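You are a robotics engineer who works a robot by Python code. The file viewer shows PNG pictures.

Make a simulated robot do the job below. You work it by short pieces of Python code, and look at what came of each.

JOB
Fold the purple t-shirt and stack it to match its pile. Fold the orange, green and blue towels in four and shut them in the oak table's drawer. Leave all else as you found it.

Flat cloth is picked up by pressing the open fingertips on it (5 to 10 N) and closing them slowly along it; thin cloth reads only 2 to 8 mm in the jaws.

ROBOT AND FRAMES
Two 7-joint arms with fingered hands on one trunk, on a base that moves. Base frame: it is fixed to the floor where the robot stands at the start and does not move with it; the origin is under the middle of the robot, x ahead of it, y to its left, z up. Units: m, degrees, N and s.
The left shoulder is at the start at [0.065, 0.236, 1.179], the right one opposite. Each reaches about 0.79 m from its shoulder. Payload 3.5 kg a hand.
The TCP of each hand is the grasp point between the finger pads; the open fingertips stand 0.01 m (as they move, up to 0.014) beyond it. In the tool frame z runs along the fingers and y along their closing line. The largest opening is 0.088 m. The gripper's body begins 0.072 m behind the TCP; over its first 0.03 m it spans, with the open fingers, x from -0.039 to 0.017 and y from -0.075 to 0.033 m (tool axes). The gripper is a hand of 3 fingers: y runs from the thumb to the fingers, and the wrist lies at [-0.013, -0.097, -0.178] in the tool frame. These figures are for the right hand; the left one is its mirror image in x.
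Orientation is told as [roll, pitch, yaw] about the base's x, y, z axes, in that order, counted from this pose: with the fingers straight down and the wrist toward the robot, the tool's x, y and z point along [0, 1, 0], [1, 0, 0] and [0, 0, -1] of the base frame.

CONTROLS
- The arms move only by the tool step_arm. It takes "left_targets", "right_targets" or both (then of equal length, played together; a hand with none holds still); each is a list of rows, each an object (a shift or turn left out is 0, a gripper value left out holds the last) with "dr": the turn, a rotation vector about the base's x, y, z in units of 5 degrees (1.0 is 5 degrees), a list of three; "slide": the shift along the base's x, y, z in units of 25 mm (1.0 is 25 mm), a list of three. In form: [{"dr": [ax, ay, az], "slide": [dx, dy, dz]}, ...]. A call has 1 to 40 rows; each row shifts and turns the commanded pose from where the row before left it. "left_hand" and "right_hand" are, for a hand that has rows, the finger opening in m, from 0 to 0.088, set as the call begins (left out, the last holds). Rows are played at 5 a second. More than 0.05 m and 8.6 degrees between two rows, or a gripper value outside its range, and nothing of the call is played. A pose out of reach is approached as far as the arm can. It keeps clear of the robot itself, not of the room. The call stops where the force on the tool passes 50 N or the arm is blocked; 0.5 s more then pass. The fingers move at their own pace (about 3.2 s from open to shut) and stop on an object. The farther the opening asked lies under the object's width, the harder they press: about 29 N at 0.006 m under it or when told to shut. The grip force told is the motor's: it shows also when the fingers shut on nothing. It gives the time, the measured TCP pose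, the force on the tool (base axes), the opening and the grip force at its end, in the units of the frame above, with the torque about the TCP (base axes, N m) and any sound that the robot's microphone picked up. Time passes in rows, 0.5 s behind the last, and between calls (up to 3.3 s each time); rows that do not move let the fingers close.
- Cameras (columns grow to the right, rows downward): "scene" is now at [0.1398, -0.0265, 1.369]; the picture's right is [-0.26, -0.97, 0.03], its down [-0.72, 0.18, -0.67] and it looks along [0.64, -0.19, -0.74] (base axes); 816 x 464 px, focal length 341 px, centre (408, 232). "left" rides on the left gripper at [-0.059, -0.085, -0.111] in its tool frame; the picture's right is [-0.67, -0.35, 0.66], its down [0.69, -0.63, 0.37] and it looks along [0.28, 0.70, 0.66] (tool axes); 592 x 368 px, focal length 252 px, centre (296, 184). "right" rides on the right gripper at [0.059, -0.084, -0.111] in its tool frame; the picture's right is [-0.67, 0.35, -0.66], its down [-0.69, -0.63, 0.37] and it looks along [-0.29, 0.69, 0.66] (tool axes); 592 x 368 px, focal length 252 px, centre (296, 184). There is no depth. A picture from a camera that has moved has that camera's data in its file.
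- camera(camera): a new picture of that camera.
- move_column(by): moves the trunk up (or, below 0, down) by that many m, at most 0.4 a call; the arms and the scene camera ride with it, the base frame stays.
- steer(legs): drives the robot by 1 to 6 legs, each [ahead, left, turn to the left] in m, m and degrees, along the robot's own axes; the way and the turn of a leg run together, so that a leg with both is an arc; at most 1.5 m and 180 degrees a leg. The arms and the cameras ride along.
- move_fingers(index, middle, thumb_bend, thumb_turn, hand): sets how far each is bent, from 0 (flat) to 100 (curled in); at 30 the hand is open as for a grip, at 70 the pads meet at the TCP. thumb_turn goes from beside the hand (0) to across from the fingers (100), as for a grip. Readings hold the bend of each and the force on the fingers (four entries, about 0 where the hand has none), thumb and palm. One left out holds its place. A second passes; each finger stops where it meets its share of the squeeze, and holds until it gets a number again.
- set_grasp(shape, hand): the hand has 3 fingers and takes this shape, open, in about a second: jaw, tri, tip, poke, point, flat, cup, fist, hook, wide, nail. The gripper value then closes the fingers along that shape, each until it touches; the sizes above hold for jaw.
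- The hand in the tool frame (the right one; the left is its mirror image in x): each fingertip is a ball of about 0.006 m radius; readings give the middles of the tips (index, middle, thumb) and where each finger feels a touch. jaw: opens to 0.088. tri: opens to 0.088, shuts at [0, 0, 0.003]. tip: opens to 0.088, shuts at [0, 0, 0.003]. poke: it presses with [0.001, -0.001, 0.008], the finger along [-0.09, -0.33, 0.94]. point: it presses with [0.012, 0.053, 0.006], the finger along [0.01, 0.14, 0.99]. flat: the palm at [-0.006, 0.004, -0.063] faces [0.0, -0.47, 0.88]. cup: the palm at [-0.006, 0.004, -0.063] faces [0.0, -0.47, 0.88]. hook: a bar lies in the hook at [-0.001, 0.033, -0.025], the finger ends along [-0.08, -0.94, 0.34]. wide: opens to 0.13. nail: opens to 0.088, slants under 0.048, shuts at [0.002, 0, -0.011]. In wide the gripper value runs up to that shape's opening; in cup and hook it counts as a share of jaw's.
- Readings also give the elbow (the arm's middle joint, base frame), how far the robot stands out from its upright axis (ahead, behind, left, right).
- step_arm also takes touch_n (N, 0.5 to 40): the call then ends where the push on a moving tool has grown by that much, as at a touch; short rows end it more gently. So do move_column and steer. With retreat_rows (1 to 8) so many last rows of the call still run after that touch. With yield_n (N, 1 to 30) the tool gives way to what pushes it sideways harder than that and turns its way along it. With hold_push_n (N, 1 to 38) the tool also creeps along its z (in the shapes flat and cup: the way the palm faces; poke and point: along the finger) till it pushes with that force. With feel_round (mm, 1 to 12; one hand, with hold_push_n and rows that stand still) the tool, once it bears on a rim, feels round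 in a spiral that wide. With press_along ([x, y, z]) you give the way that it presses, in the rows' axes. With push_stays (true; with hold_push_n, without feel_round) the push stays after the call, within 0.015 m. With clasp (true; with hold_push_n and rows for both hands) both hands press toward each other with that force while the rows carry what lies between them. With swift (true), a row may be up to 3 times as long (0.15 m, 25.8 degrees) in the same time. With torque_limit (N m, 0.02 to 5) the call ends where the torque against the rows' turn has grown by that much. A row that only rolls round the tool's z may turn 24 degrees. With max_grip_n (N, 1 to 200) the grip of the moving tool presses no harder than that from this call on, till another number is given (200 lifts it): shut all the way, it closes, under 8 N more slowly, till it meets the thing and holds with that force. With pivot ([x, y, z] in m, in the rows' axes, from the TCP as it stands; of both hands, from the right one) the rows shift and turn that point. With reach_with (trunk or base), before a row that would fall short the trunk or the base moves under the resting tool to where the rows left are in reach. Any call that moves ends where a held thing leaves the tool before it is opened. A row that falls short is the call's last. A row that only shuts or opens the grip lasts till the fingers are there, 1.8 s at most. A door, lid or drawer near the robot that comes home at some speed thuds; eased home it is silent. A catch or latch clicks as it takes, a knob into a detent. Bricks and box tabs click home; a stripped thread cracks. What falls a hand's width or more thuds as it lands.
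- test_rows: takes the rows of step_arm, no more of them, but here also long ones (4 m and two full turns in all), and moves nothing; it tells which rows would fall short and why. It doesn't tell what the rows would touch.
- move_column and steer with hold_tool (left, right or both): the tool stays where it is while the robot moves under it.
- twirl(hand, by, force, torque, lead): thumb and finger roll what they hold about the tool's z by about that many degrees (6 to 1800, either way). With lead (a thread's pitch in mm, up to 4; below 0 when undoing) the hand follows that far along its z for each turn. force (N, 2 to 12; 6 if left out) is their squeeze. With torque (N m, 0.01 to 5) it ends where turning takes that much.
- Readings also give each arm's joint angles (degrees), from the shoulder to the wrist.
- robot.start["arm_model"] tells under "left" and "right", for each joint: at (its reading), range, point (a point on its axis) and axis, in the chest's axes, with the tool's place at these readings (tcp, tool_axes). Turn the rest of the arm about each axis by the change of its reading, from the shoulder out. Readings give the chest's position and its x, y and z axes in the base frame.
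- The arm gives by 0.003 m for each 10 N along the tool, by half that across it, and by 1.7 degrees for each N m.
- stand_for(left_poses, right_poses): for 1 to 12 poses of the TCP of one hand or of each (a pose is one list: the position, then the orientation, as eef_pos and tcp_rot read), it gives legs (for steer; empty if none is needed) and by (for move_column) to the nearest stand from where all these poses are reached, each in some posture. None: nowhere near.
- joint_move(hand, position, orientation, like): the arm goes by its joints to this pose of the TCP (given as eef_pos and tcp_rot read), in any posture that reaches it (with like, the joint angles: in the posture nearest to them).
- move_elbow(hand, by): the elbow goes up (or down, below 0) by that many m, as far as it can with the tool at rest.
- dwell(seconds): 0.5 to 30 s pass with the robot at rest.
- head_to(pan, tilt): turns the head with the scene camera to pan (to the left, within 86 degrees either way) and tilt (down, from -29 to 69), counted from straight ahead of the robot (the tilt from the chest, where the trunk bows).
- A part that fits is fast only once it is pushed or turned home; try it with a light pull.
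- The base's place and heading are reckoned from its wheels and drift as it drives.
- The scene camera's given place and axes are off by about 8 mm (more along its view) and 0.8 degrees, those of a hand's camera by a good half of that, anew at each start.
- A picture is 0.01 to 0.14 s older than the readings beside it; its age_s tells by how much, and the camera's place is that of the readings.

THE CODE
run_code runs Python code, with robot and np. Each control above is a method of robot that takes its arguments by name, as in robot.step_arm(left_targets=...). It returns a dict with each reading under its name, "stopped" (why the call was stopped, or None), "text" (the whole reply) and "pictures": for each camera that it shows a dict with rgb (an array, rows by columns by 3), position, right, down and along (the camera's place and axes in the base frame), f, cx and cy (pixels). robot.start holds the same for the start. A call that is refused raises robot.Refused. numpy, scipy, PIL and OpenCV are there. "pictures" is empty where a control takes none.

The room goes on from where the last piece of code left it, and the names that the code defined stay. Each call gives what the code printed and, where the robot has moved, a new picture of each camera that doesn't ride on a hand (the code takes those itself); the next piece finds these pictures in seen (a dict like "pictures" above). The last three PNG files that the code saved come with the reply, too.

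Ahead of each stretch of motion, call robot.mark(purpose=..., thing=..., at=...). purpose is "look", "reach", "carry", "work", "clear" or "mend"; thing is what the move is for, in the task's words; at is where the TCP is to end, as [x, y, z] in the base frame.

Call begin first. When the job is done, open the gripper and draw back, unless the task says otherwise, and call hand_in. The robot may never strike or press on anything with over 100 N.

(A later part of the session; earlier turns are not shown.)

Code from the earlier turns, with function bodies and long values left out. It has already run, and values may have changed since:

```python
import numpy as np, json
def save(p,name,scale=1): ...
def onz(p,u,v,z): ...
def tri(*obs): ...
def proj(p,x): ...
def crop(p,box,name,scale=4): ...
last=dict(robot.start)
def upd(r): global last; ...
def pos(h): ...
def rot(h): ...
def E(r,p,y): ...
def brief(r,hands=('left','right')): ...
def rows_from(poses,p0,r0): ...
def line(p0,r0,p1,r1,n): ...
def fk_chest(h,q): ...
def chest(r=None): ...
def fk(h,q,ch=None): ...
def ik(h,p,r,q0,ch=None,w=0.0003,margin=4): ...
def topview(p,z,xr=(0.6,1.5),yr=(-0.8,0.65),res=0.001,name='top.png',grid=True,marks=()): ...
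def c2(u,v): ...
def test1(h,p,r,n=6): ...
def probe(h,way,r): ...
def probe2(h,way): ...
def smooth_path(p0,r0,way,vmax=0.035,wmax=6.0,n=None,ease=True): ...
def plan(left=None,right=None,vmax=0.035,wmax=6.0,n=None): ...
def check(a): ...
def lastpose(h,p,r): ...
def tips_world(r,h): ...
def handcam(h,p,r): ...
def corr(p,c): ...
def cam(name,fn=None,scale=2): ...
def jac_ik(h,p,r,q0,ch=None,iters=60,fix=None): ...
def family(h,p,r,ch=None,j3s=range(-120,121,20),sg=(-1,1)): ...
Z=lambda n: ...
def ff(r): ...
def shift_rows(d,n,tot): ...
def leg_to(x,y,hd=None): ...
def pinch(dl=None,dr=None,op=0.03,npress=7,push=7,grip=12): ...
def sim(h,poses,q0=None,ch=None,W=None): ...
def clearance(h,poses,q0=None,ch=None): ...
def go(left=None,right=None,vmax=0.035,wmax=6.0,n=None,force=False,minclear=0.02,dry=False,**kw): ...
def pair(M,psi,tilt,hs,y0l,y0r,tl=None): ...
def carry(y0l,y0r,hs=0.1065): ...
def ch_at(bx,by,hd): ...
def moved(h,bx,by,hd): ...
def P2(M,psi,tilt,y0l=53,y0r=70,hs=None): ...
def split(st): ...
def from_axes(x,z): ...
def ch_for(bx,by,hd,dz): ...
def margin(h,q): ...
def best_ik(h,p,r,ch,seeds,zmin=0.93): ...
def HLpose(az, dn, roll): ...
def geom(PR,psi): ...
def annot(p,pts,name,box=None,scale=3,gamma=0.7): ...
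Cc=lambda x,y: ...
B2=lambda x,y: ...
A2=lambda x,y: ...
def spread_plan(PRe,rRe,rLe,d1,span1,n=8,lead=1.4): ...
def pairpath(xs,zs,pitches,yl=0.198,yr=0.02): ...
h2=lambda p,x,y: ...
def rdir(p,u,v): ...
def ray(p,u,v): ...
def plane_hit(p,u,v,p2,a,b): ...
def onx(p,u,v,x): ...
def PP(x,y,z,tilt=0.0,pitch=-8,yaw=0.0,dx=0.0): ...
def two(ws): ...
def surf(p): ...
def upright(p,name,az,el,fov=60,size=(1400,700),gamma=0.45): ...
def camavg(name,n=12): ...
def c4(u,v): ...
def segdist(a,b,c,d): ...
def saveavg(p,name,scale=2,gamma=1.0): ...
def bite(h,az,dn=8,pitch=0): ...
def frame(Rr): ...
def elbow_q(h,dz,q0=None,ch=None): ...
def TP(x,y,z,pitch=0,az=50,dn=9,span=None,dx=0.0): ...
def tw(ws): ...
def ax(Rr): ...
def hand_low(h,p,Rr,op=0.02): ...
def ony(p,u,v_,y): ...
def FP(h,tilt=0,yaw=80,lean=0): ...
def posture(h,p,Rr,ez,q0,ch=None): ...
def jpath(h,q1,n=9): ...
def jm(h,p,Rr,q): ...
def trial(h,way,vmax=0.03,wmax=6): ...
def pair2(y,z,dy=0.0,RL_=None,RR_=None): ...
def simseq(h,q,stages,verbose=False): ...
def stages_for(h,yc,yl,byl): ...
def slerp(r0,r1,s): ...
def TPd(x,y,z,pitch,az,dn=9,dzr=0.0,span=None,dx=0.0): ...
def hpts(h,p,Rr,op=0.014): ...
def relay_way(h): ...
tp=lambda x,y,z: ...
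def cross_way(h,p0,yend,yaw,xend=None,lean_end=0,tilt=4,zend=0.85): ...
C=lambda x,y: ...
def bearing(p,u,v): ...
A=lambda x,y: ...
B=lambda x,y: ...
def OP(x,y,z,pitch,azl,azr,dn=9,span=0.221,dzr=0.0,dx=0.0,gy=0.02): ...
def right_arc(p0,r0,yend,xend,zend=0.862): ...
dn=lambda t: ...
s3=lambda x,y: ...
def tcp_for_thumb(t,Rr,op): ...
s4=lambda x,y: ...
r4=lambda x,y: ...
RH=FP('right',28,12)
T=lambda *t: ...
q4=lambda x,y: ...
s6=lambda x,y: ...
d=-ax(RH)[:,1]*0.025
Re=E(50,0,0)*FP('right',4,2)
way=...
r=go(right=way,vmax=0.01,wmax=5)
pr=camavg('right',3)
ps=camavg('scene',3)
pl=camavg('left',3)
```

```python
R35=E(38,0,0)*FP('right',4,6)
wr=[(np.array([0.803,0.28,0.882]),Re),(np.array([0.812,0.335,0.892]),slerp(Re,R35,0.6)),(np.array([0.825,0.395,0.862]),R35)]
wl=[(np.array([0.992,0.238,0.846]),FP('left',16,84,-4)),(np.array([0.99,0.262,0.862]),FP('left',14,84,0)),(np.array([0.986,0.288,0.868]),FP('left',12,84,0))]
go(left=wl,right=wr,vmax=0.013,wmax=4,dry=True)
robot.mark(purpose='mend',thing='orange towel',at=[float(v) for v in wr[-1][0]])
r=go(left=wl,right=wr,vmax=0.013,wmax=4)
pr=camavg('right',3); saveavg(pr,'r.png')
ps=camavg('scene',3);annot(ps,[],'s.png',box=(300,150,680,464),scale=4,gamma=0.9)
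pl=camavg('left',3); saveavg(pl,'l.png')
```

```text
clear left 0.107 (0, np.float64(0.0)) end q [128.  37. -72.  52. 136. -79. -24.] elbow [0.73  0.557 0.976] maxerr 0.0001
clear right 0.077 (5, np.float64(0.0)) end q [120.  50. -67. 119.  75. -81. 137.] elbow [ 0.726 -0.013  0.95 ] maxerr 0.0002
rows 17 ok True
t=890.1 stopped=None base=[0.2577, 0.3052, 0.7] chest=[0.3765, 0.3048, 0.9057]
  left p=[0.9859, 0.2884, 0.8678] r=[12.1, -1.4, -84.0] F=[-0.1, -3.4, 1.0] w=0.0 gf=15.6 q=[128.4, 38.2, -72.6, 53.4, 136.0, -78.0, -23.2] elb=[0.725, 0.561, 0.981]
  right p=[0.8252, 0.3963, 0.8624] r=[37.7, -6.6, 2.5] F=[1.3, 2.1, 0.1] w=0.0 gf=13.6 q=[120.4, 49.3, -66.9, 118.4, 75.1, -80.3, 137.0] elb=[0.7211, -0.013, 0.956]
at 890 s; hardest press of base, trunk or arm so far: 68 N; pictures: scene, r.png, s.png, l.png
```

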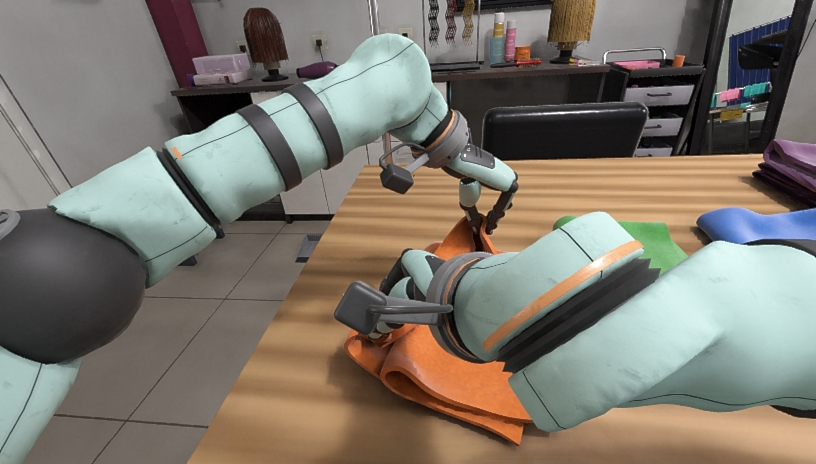

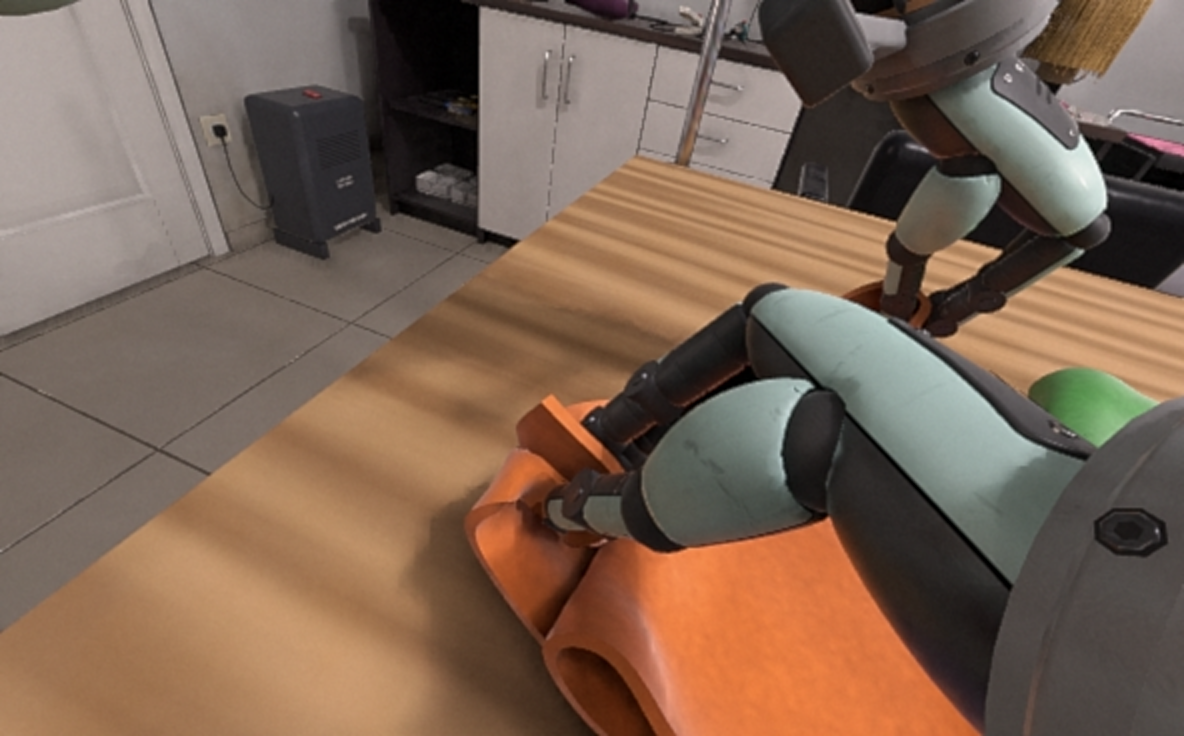

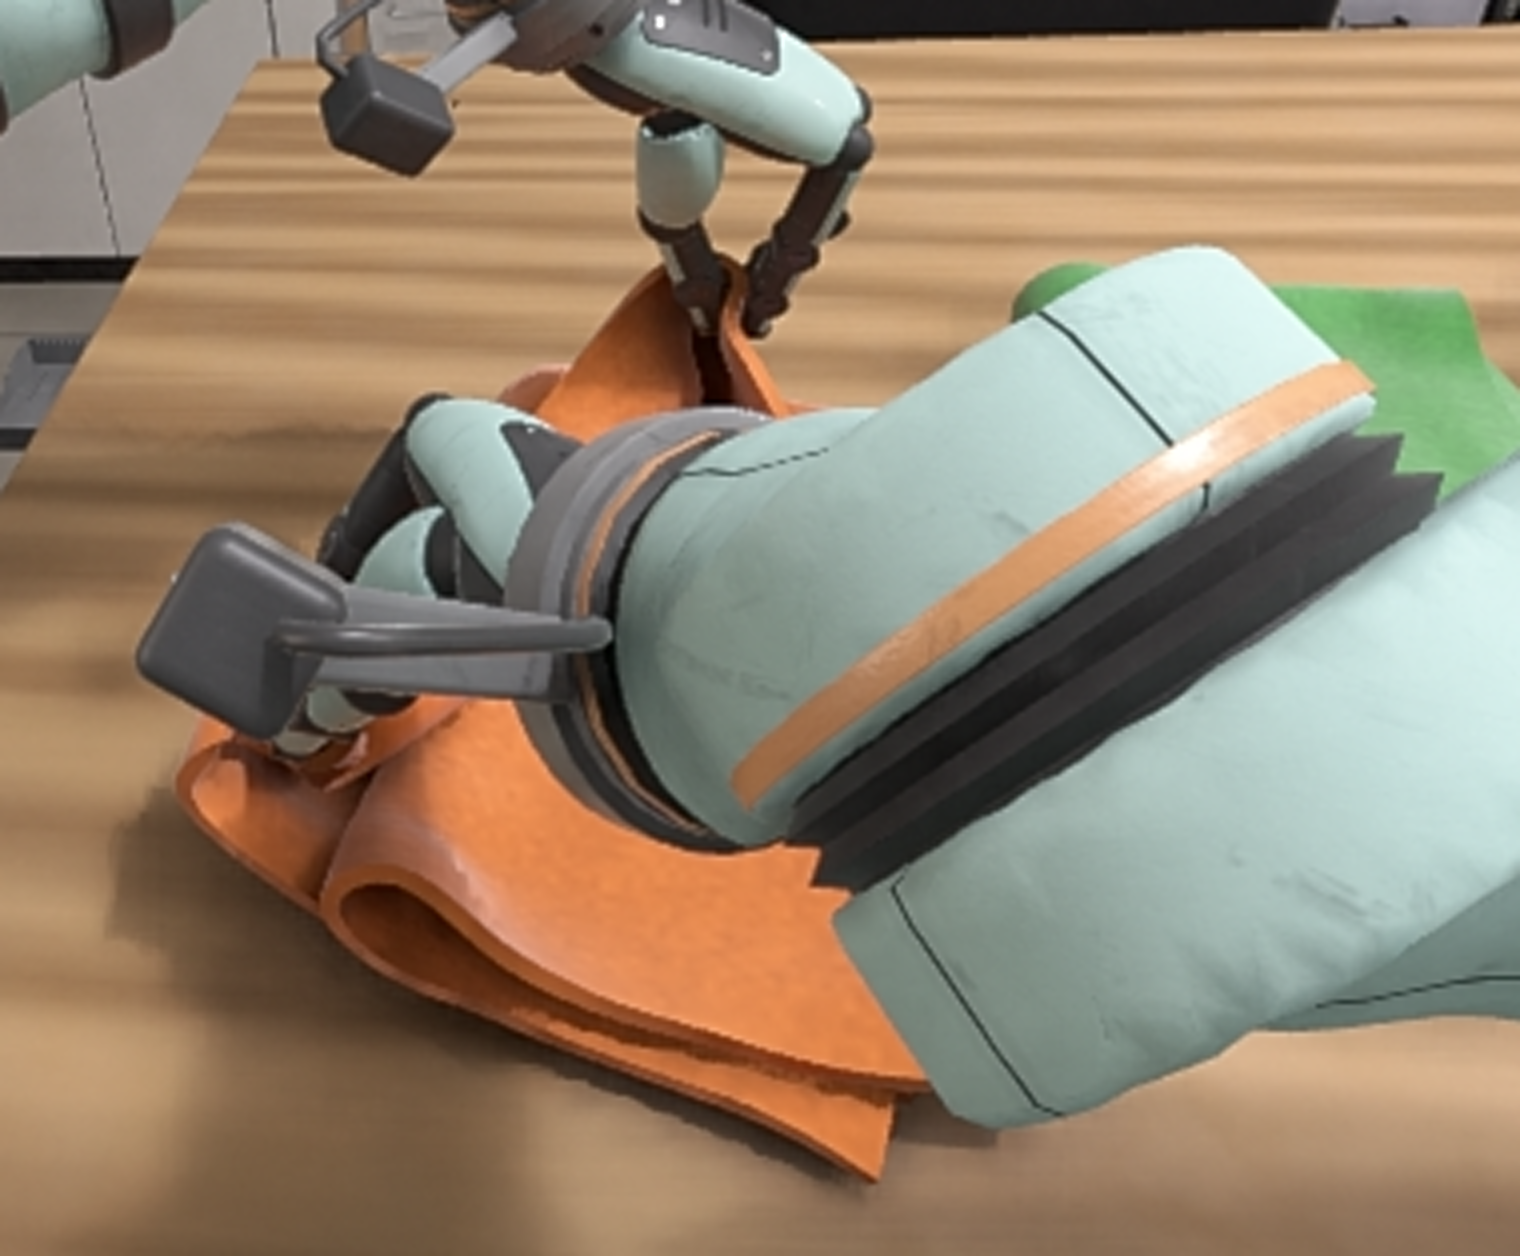

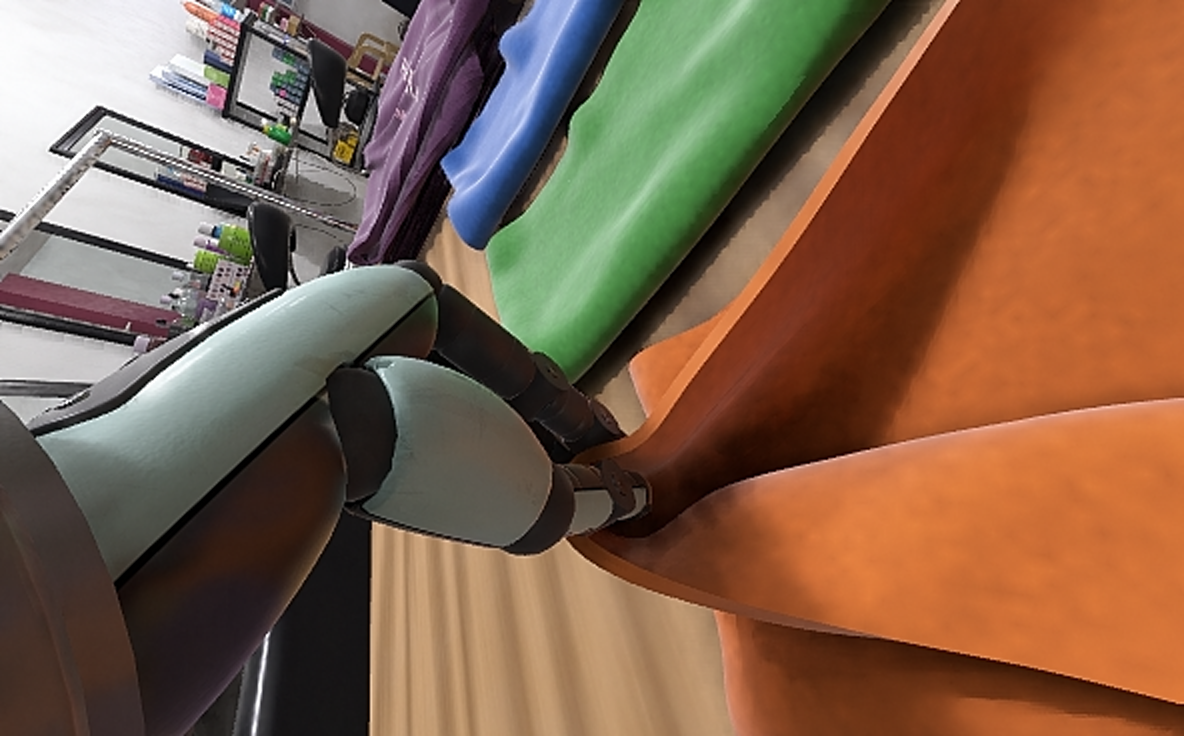

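```python
pR=pos('right');rR=rot('right')
e1=pR+[-0.004,0.0,0.002];e2=pR+[-0.03,-0.04,0.045];e3=np.array([0.79,0.25,0.93]);R3=E(40,0,0)*FP('right',0,12)
rows=rows_from(smooth_path(pR,rR,[(e1,rR)],0.01,3,5),pR,rR)+rows_from(smooth_path(e1,rR,[(e2,rR),(e3,R3)],0.018,4),e1,rR)
print(robot.test_rows(right_targets=rows)['text'][:100])
robot.mark(purpose='mend',thing='orange towel',at=[float(v) for v in e3])
r=upd(robot.step_arm(right_targets=rows,right_hand=0.038));brief(r)
pr=camavg('right',3); saveavg(pr,'r.png')
ps=camavg('scene',3);annot(ps,[],'s.png',box=(270,150,650,464),scale=4,gamma=0.9)
pl=camavg('left',3); saveavg(pl,'l.png')
```

```text
every row is in reach
right fingertips at the last pose, as now bent (base frame): [[0.793, 0.255, 0
t=894.9 stopped=None base=[0.2577, 0.3052, 0.7] chest=[0.376, 0.304, 0.9058]
  left p=[0.9858, 0.2877, 0.8679] r=[12.2, -1.4, -84.0] F=[-0.3, -3.2, 0.8] w=0.0 gf=15.3 q=[128.4, 38.1, -72.6, 53.3, 136.0, -78.0, -23.3] elb=[0.725, 0.561, 0.981]
  right p=[0.7899, 0.2487, 0.9301] r=[39.3, -7.9, 9.2] F=[0.2, 2.6, -0.7] w=0.0381 gf=0.0 q=[113.4, 82.9, -50.4, 131.1, 98.6, -64.8, 107.5] elb=[0.618, -0.157, 0.975]
at 895 s; hardest press of base, trunk or arm so far: 68 N; pictures: scene, r.png, s.png, l.png
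```

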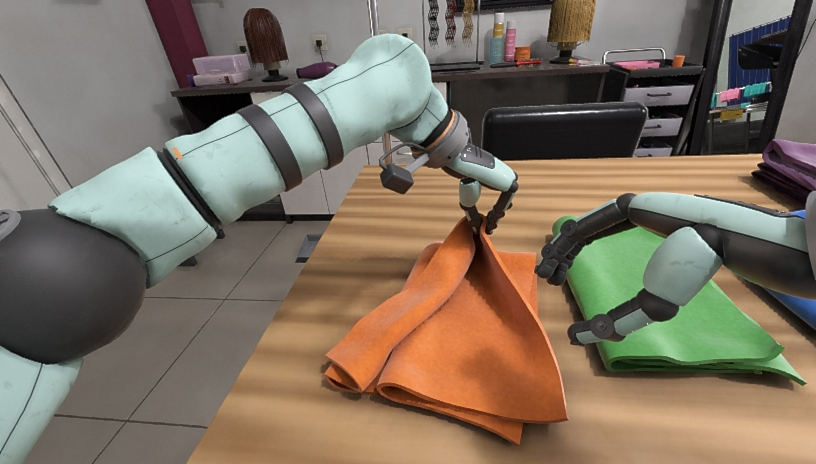

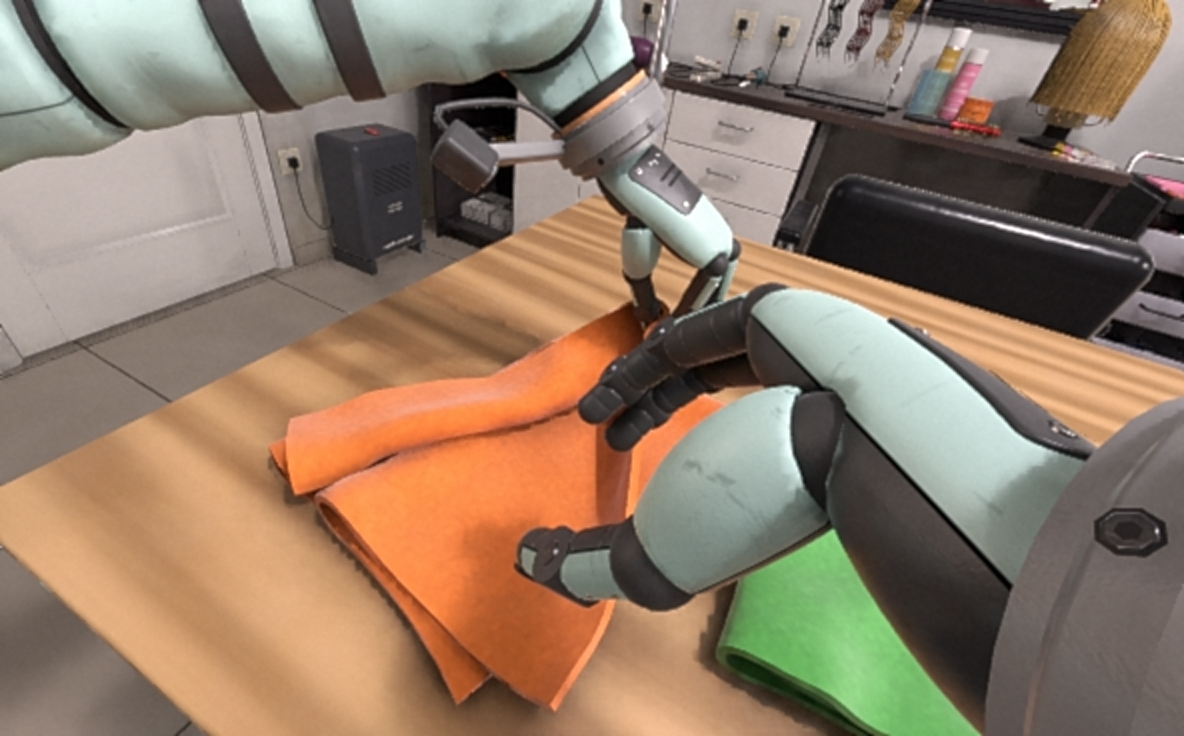

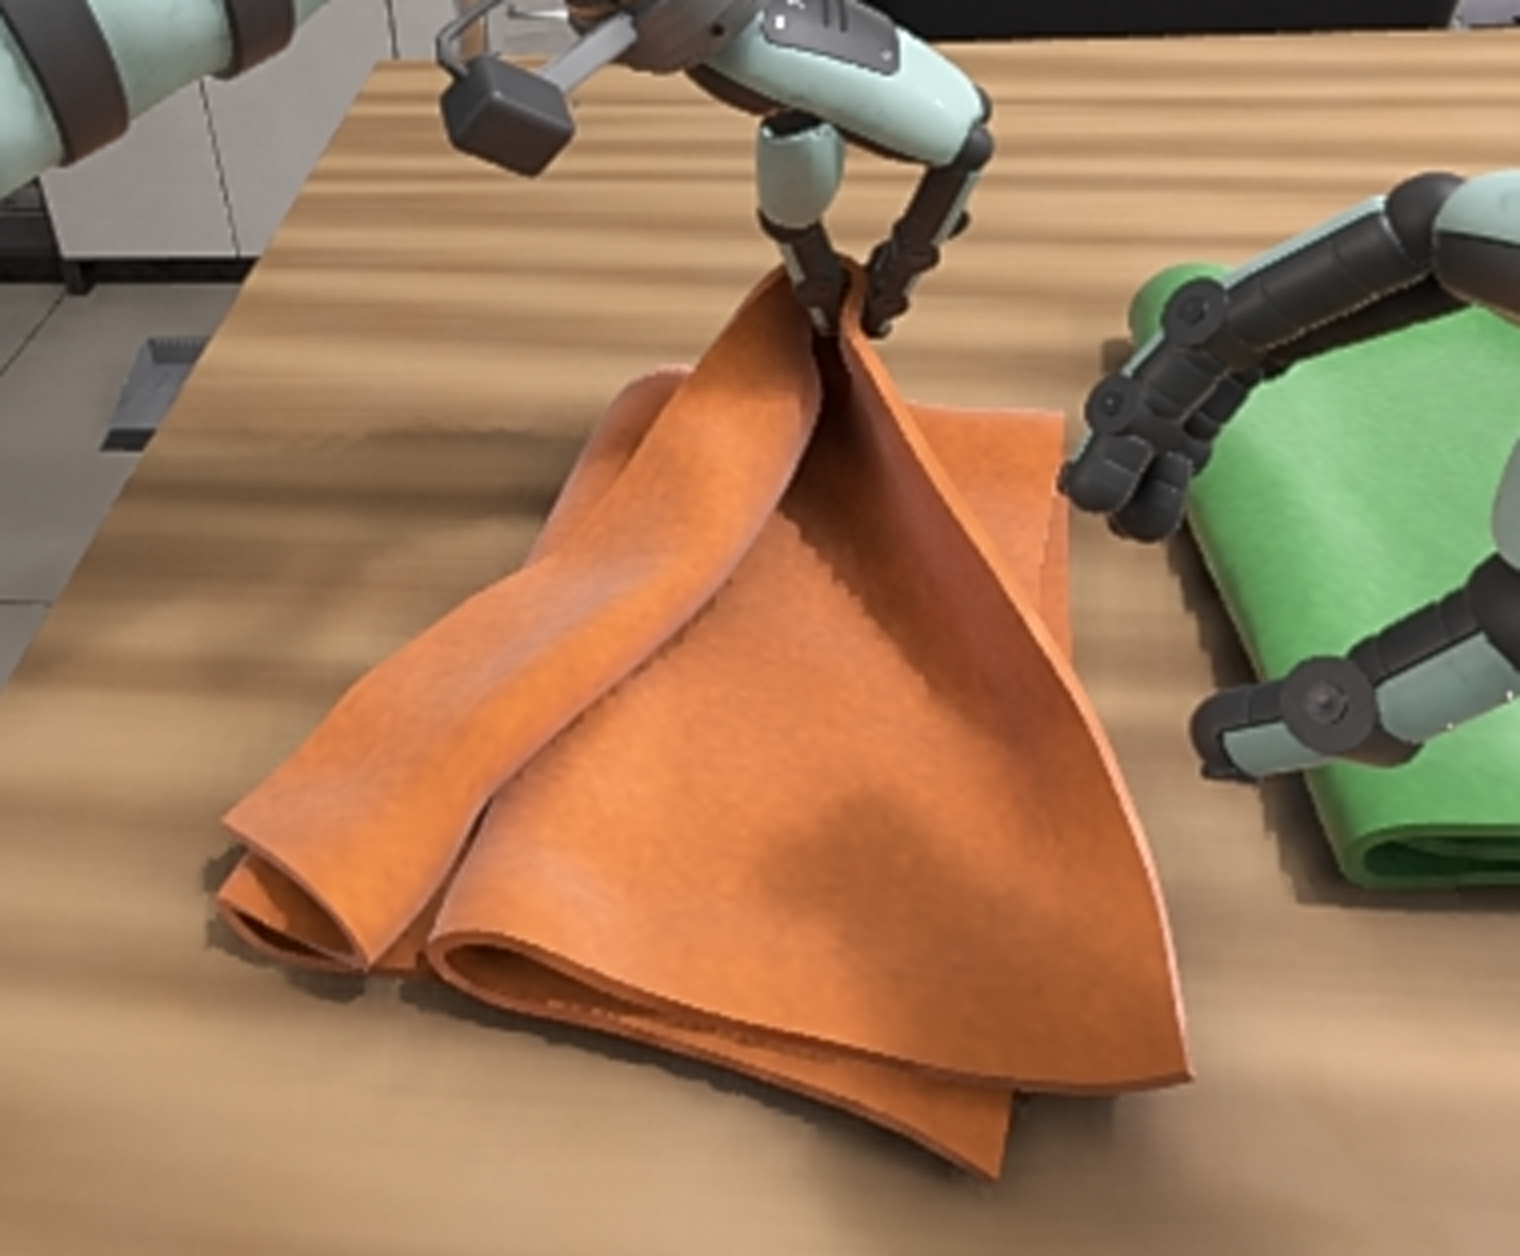

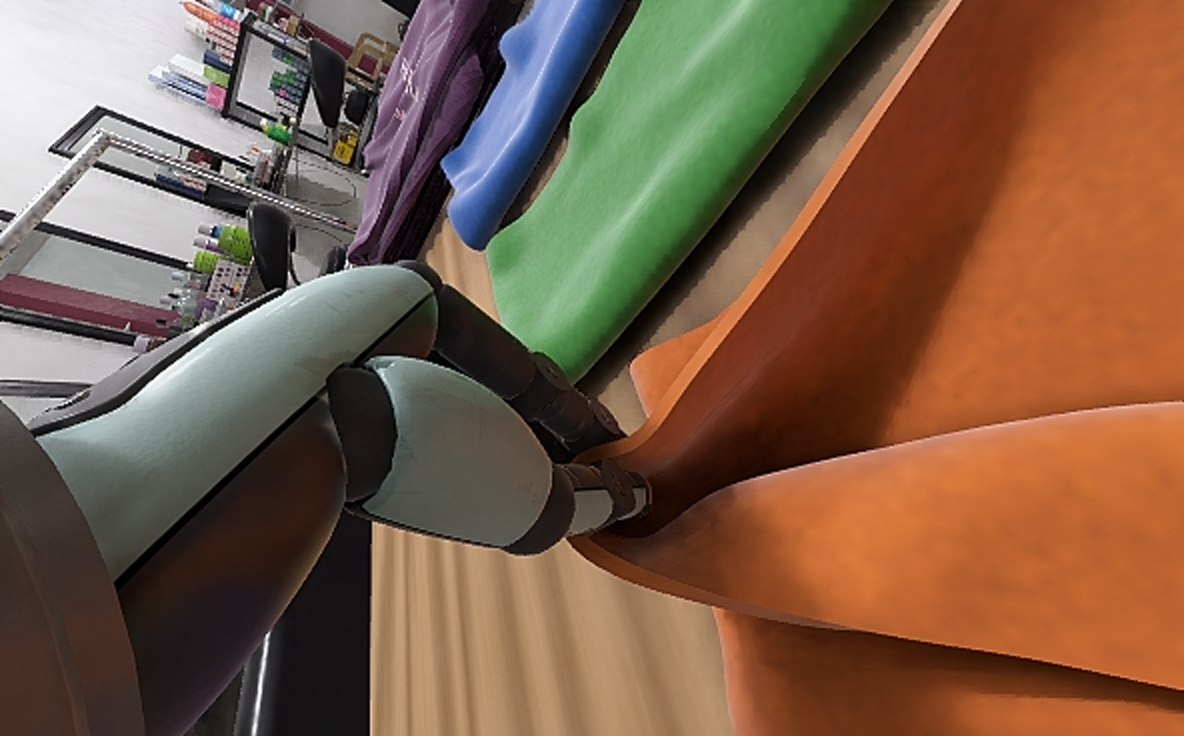

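```python
s4=lambda x,y:(ps,270+x/4,150+y/4)
print('base corner',tri(s4(997,1178),h2(pr,459,702)))
print('inner corner',tri(s4(1192,1078),h2(pr,555,710)))
print('loop',tri(s4(428,950),h2(pr,316,497)))
print('outer tip',tri(s4(223,822),h2(pr,291,419)))
print('outer bend',tri(s4(368,965),h2(pr,297,494)))
print('outer fold',tri(s4(218,900),h2(pr,271,450)))
print('far R',onz(*s4(1063,413),0.818))
RA=E(8,0,0)*FP('right',0,8)
gA=np.array([0.812,0.33,0.828])
way=[(np.array([0.805,0.315,0.875]),RA),(gA,RA)]
go(right=way,dry=True)
topview(ps,0.815,(0.7,1.1),(0.15,0.55),0.0005,'top.png',marks=[gA])
```

```text
base corner (array([0.7555, 0.2713, 0.8071]), [0.0006, 0.0006])
inner corner (array([0.7682, 0.2345, 0.8248]), [0.0, 0.0])
loop (array([0.7859, 0.3909, 0.82  ]), [0.0009, 0.0009])
outer tip (array([0.815 , 0.4491, 0.8207]), [0.0007, 0.0007])
outer bend (array([0.7846, 0.4052, 0.8141]), [0.0006, 0.0006])
outer fold (array([0.7984, 0.4462, 0.8117]), [0.0004, 0.0004])
far R [1.00123137 0.21730444 0.818     ]
clear right 0.13 (8, np.float64(0.0)) end q [129.  51. -74. 117.  99. -98. 123.] elbow [ 0.717 -0.008  0.994] maxerr 0.0001
rows 9 ok True
at 895 s; hardest press of base, trunk or arm so far: 68 N; pictures: scene, top.png
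```

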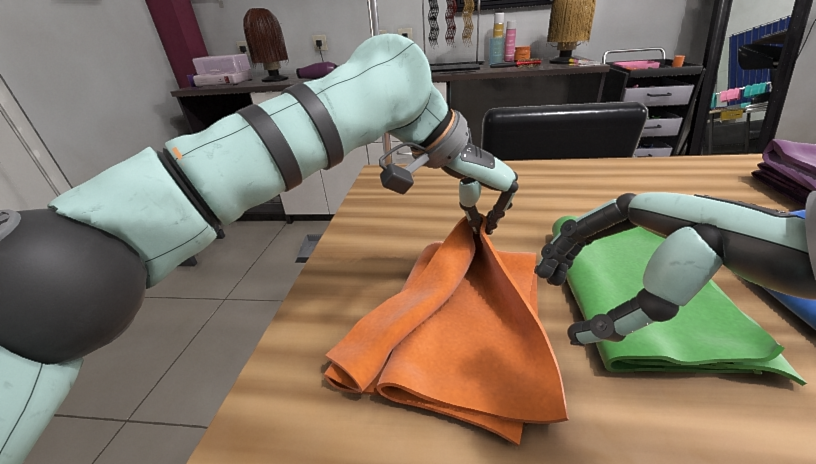

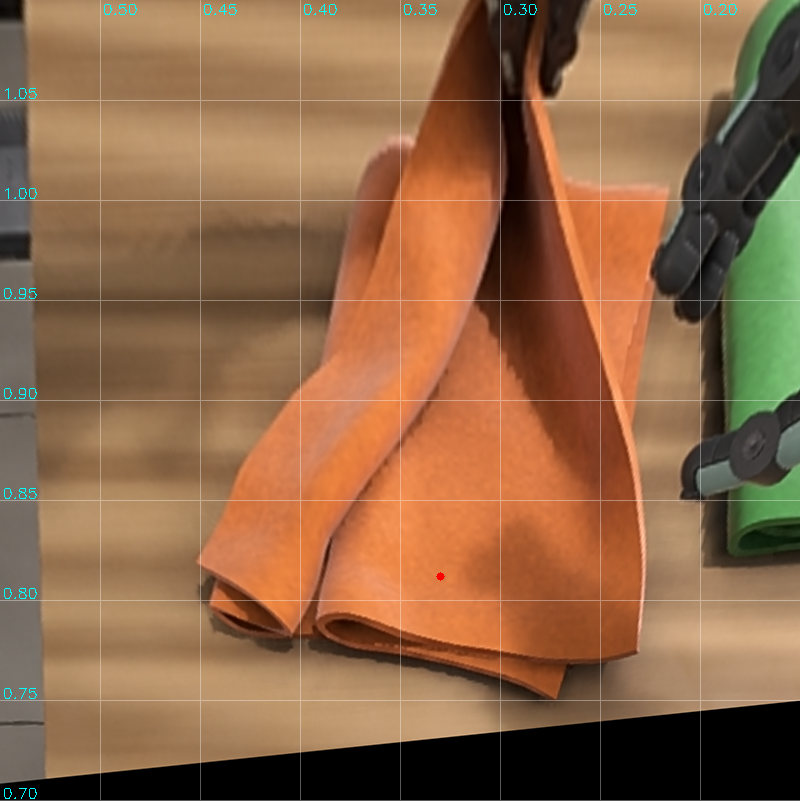

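```python
def curve_tri(pa,A,pb,B):
    B=np.array(B,float);dense=np.vstack([B[i]+(B[i+1]-B[i])*s for i in range(len(B)-1) for s in np.linspace(0,1,15)])
    out=[]
    for a in A:
        c=[tri((pa,*a),(pb,*b)) for b in dense];k=int(np.argmin([x[1][0] for x in c]));out.append((c[k][0].tolist(),c[k][1][0]))
    return out
A=[s4(u,v)[1:] for u,v in ((1180,1000),(1163,900),(1135,820))]
for o in curve_tri(ps,A,pr,np.array([(555,710),(580,672),(603,632),(616,590),(628,520)])/2): print(o)
for yw,ln in ((70,20),(60,20),(80,25)):
    RE=FP('right',0,yw,ln)
    g=np.array([0.79,0.245,0.826])
    way=[(g+[0,-0.02,0.03],RE),(g,RE)]
    arc=[(np.array([0.795,0.27,0.875]),RE),(np.array([0.805,0.35,0.925]),RE),(np.array([0.80,0.325,0.895]),RE),(np.array([0.778,0.283,0.835]),RE)]
    print(yw,ln,trial('right',way+arc))
    for x in simseq('right',np.array(last['right_joint angles']),[(None,pos('right'),rot('right'),way),(None,g,RE,arc)]): print('   ',x)
```

```text
([0.7833, 0.2332, 0.8261], 0.0002)
([0.8041, 0.2325, 0.83], 0.0002)
([0.8199, 0.2357, 0.8358], 0.0003)
70 20 every row is in reach
    (np.float64(0.055), 14, np.float64(0.0002), array([ 90.,  76., -43., 126., 109., -53.,  16.]), array([ 0.635, -0.157,  0.897]))
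    (np.float64(0.037), 17, np.float64(0.0), array([ 97.,  71., -47., 127., 102., -55.,  28.]), array([ 0.661, -0.132,  0.901]))
60 20 every row is in reach
    (np.float64(0.077), 13, np.float64(0.0002), array([ 94.,  79., -48., 131.,  94., -52.,  37.]), array([ 0.631, -0.16 ,  0.912]))
    (np.float64(0.05), 12, np.float64(0.0), array([100.,  72., -51., 132.,  88., -58.,  49.]), array([ 0.661, -0.132,  0.914]))
80 25 every row is in reach
    (np.float64(0.028), 14, np.float64(0.0002), array([ 83.,  73., -36., 120., 124., -54.,  -5.]), array([ 0.634, -0.156,  0.867]))
    (np.float64(0.009), 22, np.float64(0.0), array([ 90.,  69., -41., 122., 115., -52.,   5.]), array([ 0.657, -0.134,  0.873]))
at 895 s; hardest press of base, trunk or arm so far: 68 N; pictures: scene
```

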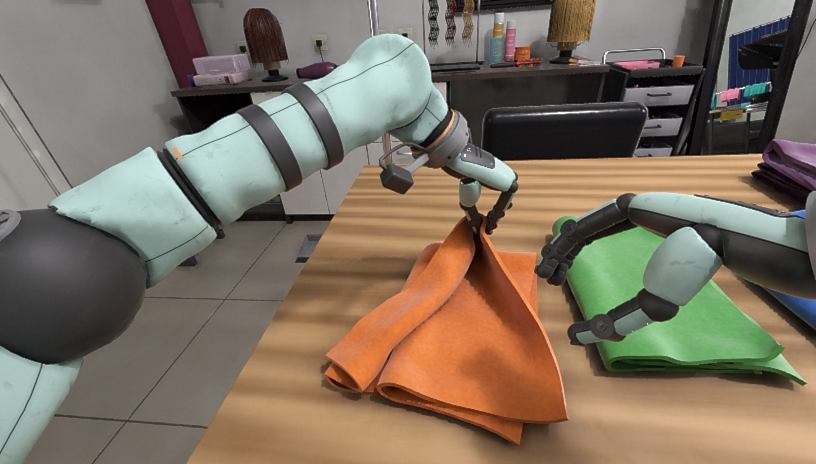

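```python
RE=FP('right',0,65,18)
g=tcp_for_thumb([0.783,0.222,0.816],RE,0.03);print(g)
way=[(g+[-0.003,-0.012,0.045],RE),(g,RE)]
robot.mark(purpose='mend',thing='orange towel',at=[float(v) for v in g])
r=go(right=way,vmax=0.016,wmax=6,right_hand=0.03)
print(tips_world(r,'right').round(3))
d=ax(RE)[:,1]*0.013;d[2]=0.002
r=upd(robot.step_arm(right_targets=shift_rows(d,5,8),right_hand=0,max_grip_n=14));brief(r,['right'])
p0=pos('right')
r=go(right=[(p0+[0.001,0.012,0.016],RE),(p0+[0.002,0.04,0.024],RE)],vmax=0.009)
pr=camavg('right',3); saveavg(pr,'r.png')
ps=camavg('scene',3);annot(ps,[],'s.png',box=(270,150,650,464),scale=4,gamma=0.9)
```

```text
[0.79131509 0.23983176 0.82502151]
t=898.4 stopped=None base=[0.2577, 0.3052, 0.7] chest=[0.3761, 0.3042, 0.9063]
  right p=[0.7917, 0.2404, 0.8242] r=[0.2, -17.7, 64.9] F=[-0.4, 0.8, 0.4] w=0.0307 gf=0.2 q=[93.6, 77.3, -45.6, 127.6, 104.0, -54.8, 26.7] elb=[0.631, -0.158, 0.909]
[[0.796 0.261 0.828]
 [0.81  0.256 0.828]
 [0.783 0.222 0.815]]
t=900.5 stopped=None base=[0.2577, 0.3052, 0.7] chest=[0.376, 0.3043, 0.9064]
  right p=[0.797, 0.251, 0.8267] r=[0.2, -17.8, 64.9] F=[-0.1, 0.0, 0.8] w=0.0 gf=13.6 q=[95.3, 74.8, -46.6, 126.1, 102.9, -56.0, 28.3] elb=[0.641, -0.149, 0.908]
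t=902.4 stopped=None base=[0.2577, 0.3052, 0.7] chest=[0.3762, 0.3045, 0.9063]
  right p=[0.7987, 0.291, 0.8509] r=[-0.1, -17.9, 65.0] F=[1.3, -0.1, 0.4] w=0.0 gf=13.8 q=[103.1, 67.5, -49.4, 123.2, 100.5, -60.8, 36.6] elb=[0.672, -0.115, 0.917]
at 902 s; hardest press of base, trunk or arm so far: 68 N; pictures: scene, r.png, s.png
```

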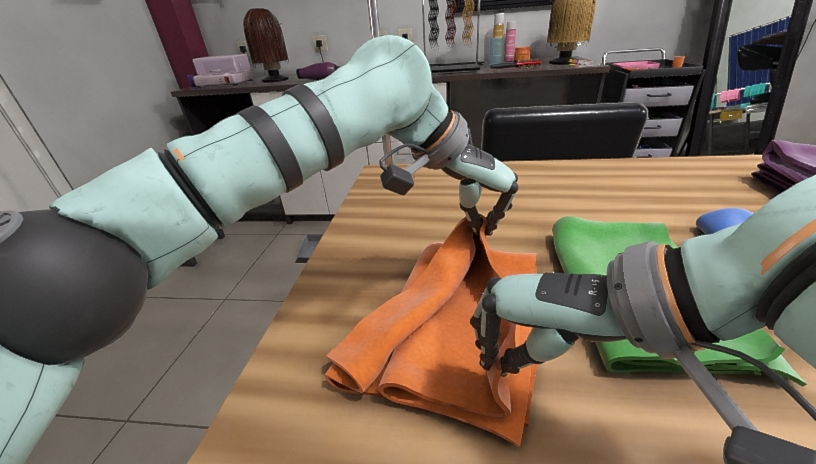

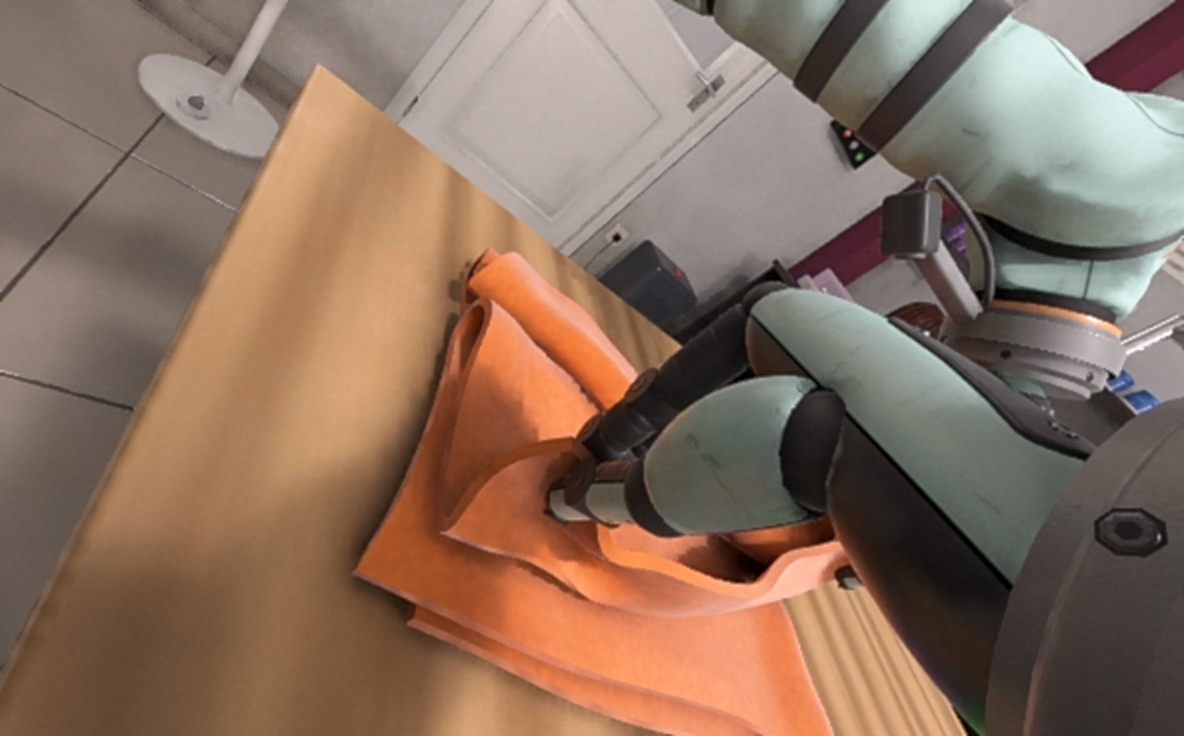

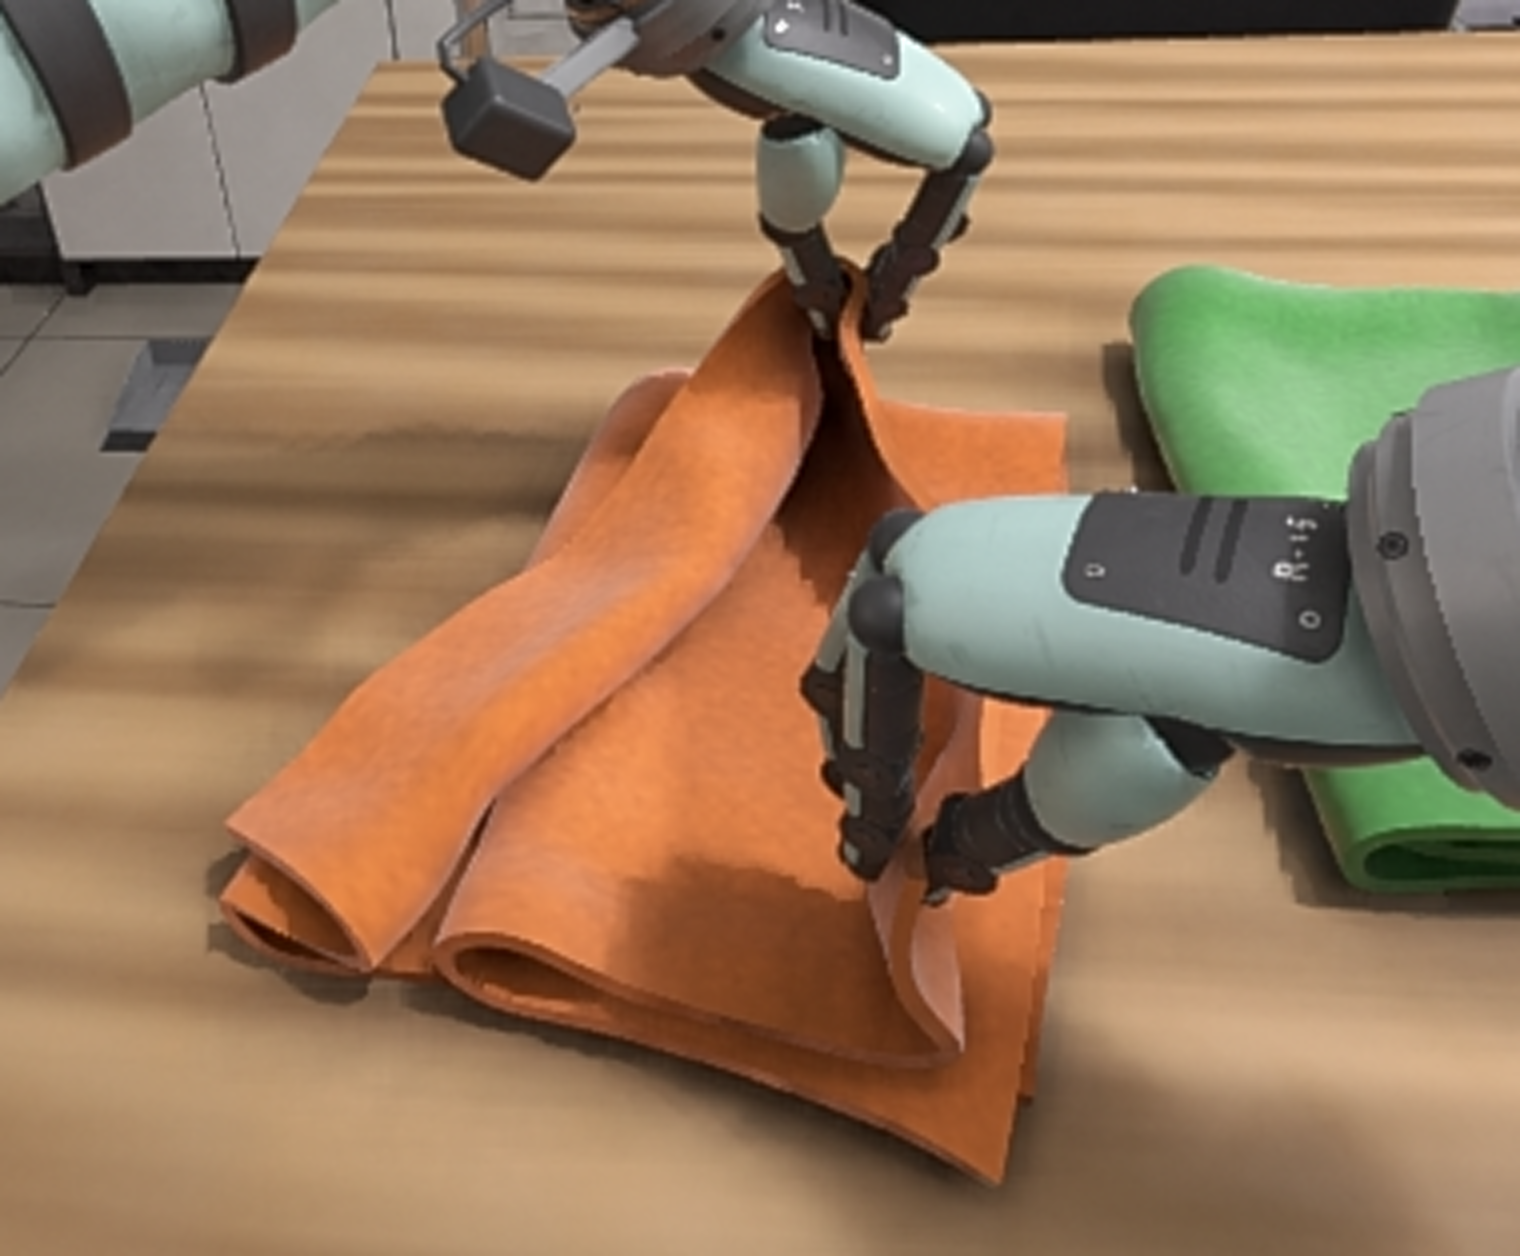

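```python
RE2=FP('right',0,65,28)
arc=[(np.array([0.812,0.325,0.905]),RE),(np.array([0.828,0.385,0.925]),RE2)]
arc2=[(np.array([0.812,0.345,0.905]),RE2),(np.array([0.797,0.303,0.865]),RE2),(np.array([0.79,0.283,0.831]),FP('right',0,65,24))]
go(right=arc+arc2,vmax=0.014,wmax=4,dry=True)
print(trial('right',arc+arc2))
```

```text
clear right 0.026 (23, np.float64(0.0)) end q [ 93.  71. -46. 129.  91. -51.  34.] elbow [ 0.656 -0.137  0.89 ] maxerr 0.0002
rows 24 ok True
every row is in reach
at 902 s; hardest press of base, trunk or arm so far: 68 N; pictures: scene
```

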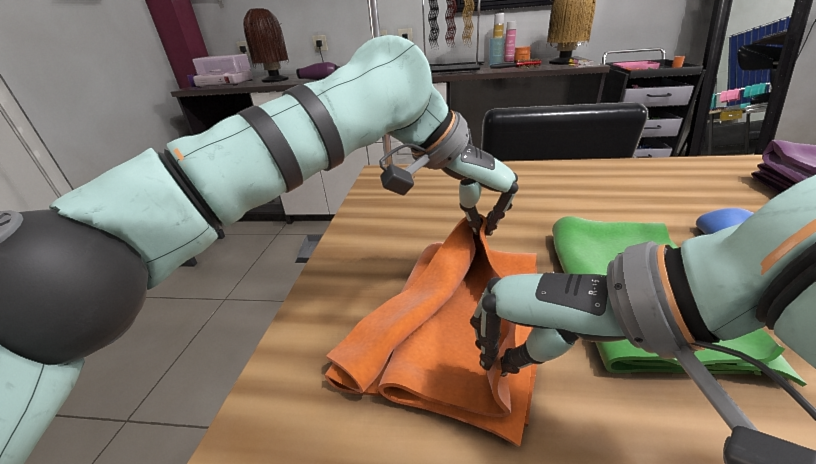

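```python
RE2=FP('right',0,65,22)
arc=[(np.array([0.812,0.325,0.905]),RE),(np.array([0.828,0.385,0.925]),RE2)]
arc2=[(np.array([0.812,0.345,0.905]),RE2),(np.array([0.797,0.303,0.865]),RE),(np.array([0.79,0.283,0.831]),RE)]
robot.mark(purpose='mend',thing='orange towel',at=[float(v) for v in arc2[-1][0]])
r=go(right=arc+arc2,vmax=0.014,wmax=4)
pr=camavg('right',3); saveavg(pr,'r.png')
ps=camavg('scene',3);annot(ps,[],'s.png',box=(270,150,650,464),scale=4,gamma=0.9)
```

```text
t=907.7 stopped=None base=[0.2577, 0.3052, 0.7] chest=[0.3759, 0.3044, 0.9064]
  right p=[0.7903, 0.283, 0.8315] r=[-0.1, -18.2, 65.0] F=[1.6, 2.5, 2.3] w=0.0 gf=14.2 q=[99.2, 69.3, -49.0, 126.5, 97.1, -58.5, 36.7] elb=[0.664, -0.126, 0.907]
at 908 s; hardest press of base, trunk or arm so far: 68 N; pictures: scene, r.png, s.png
```

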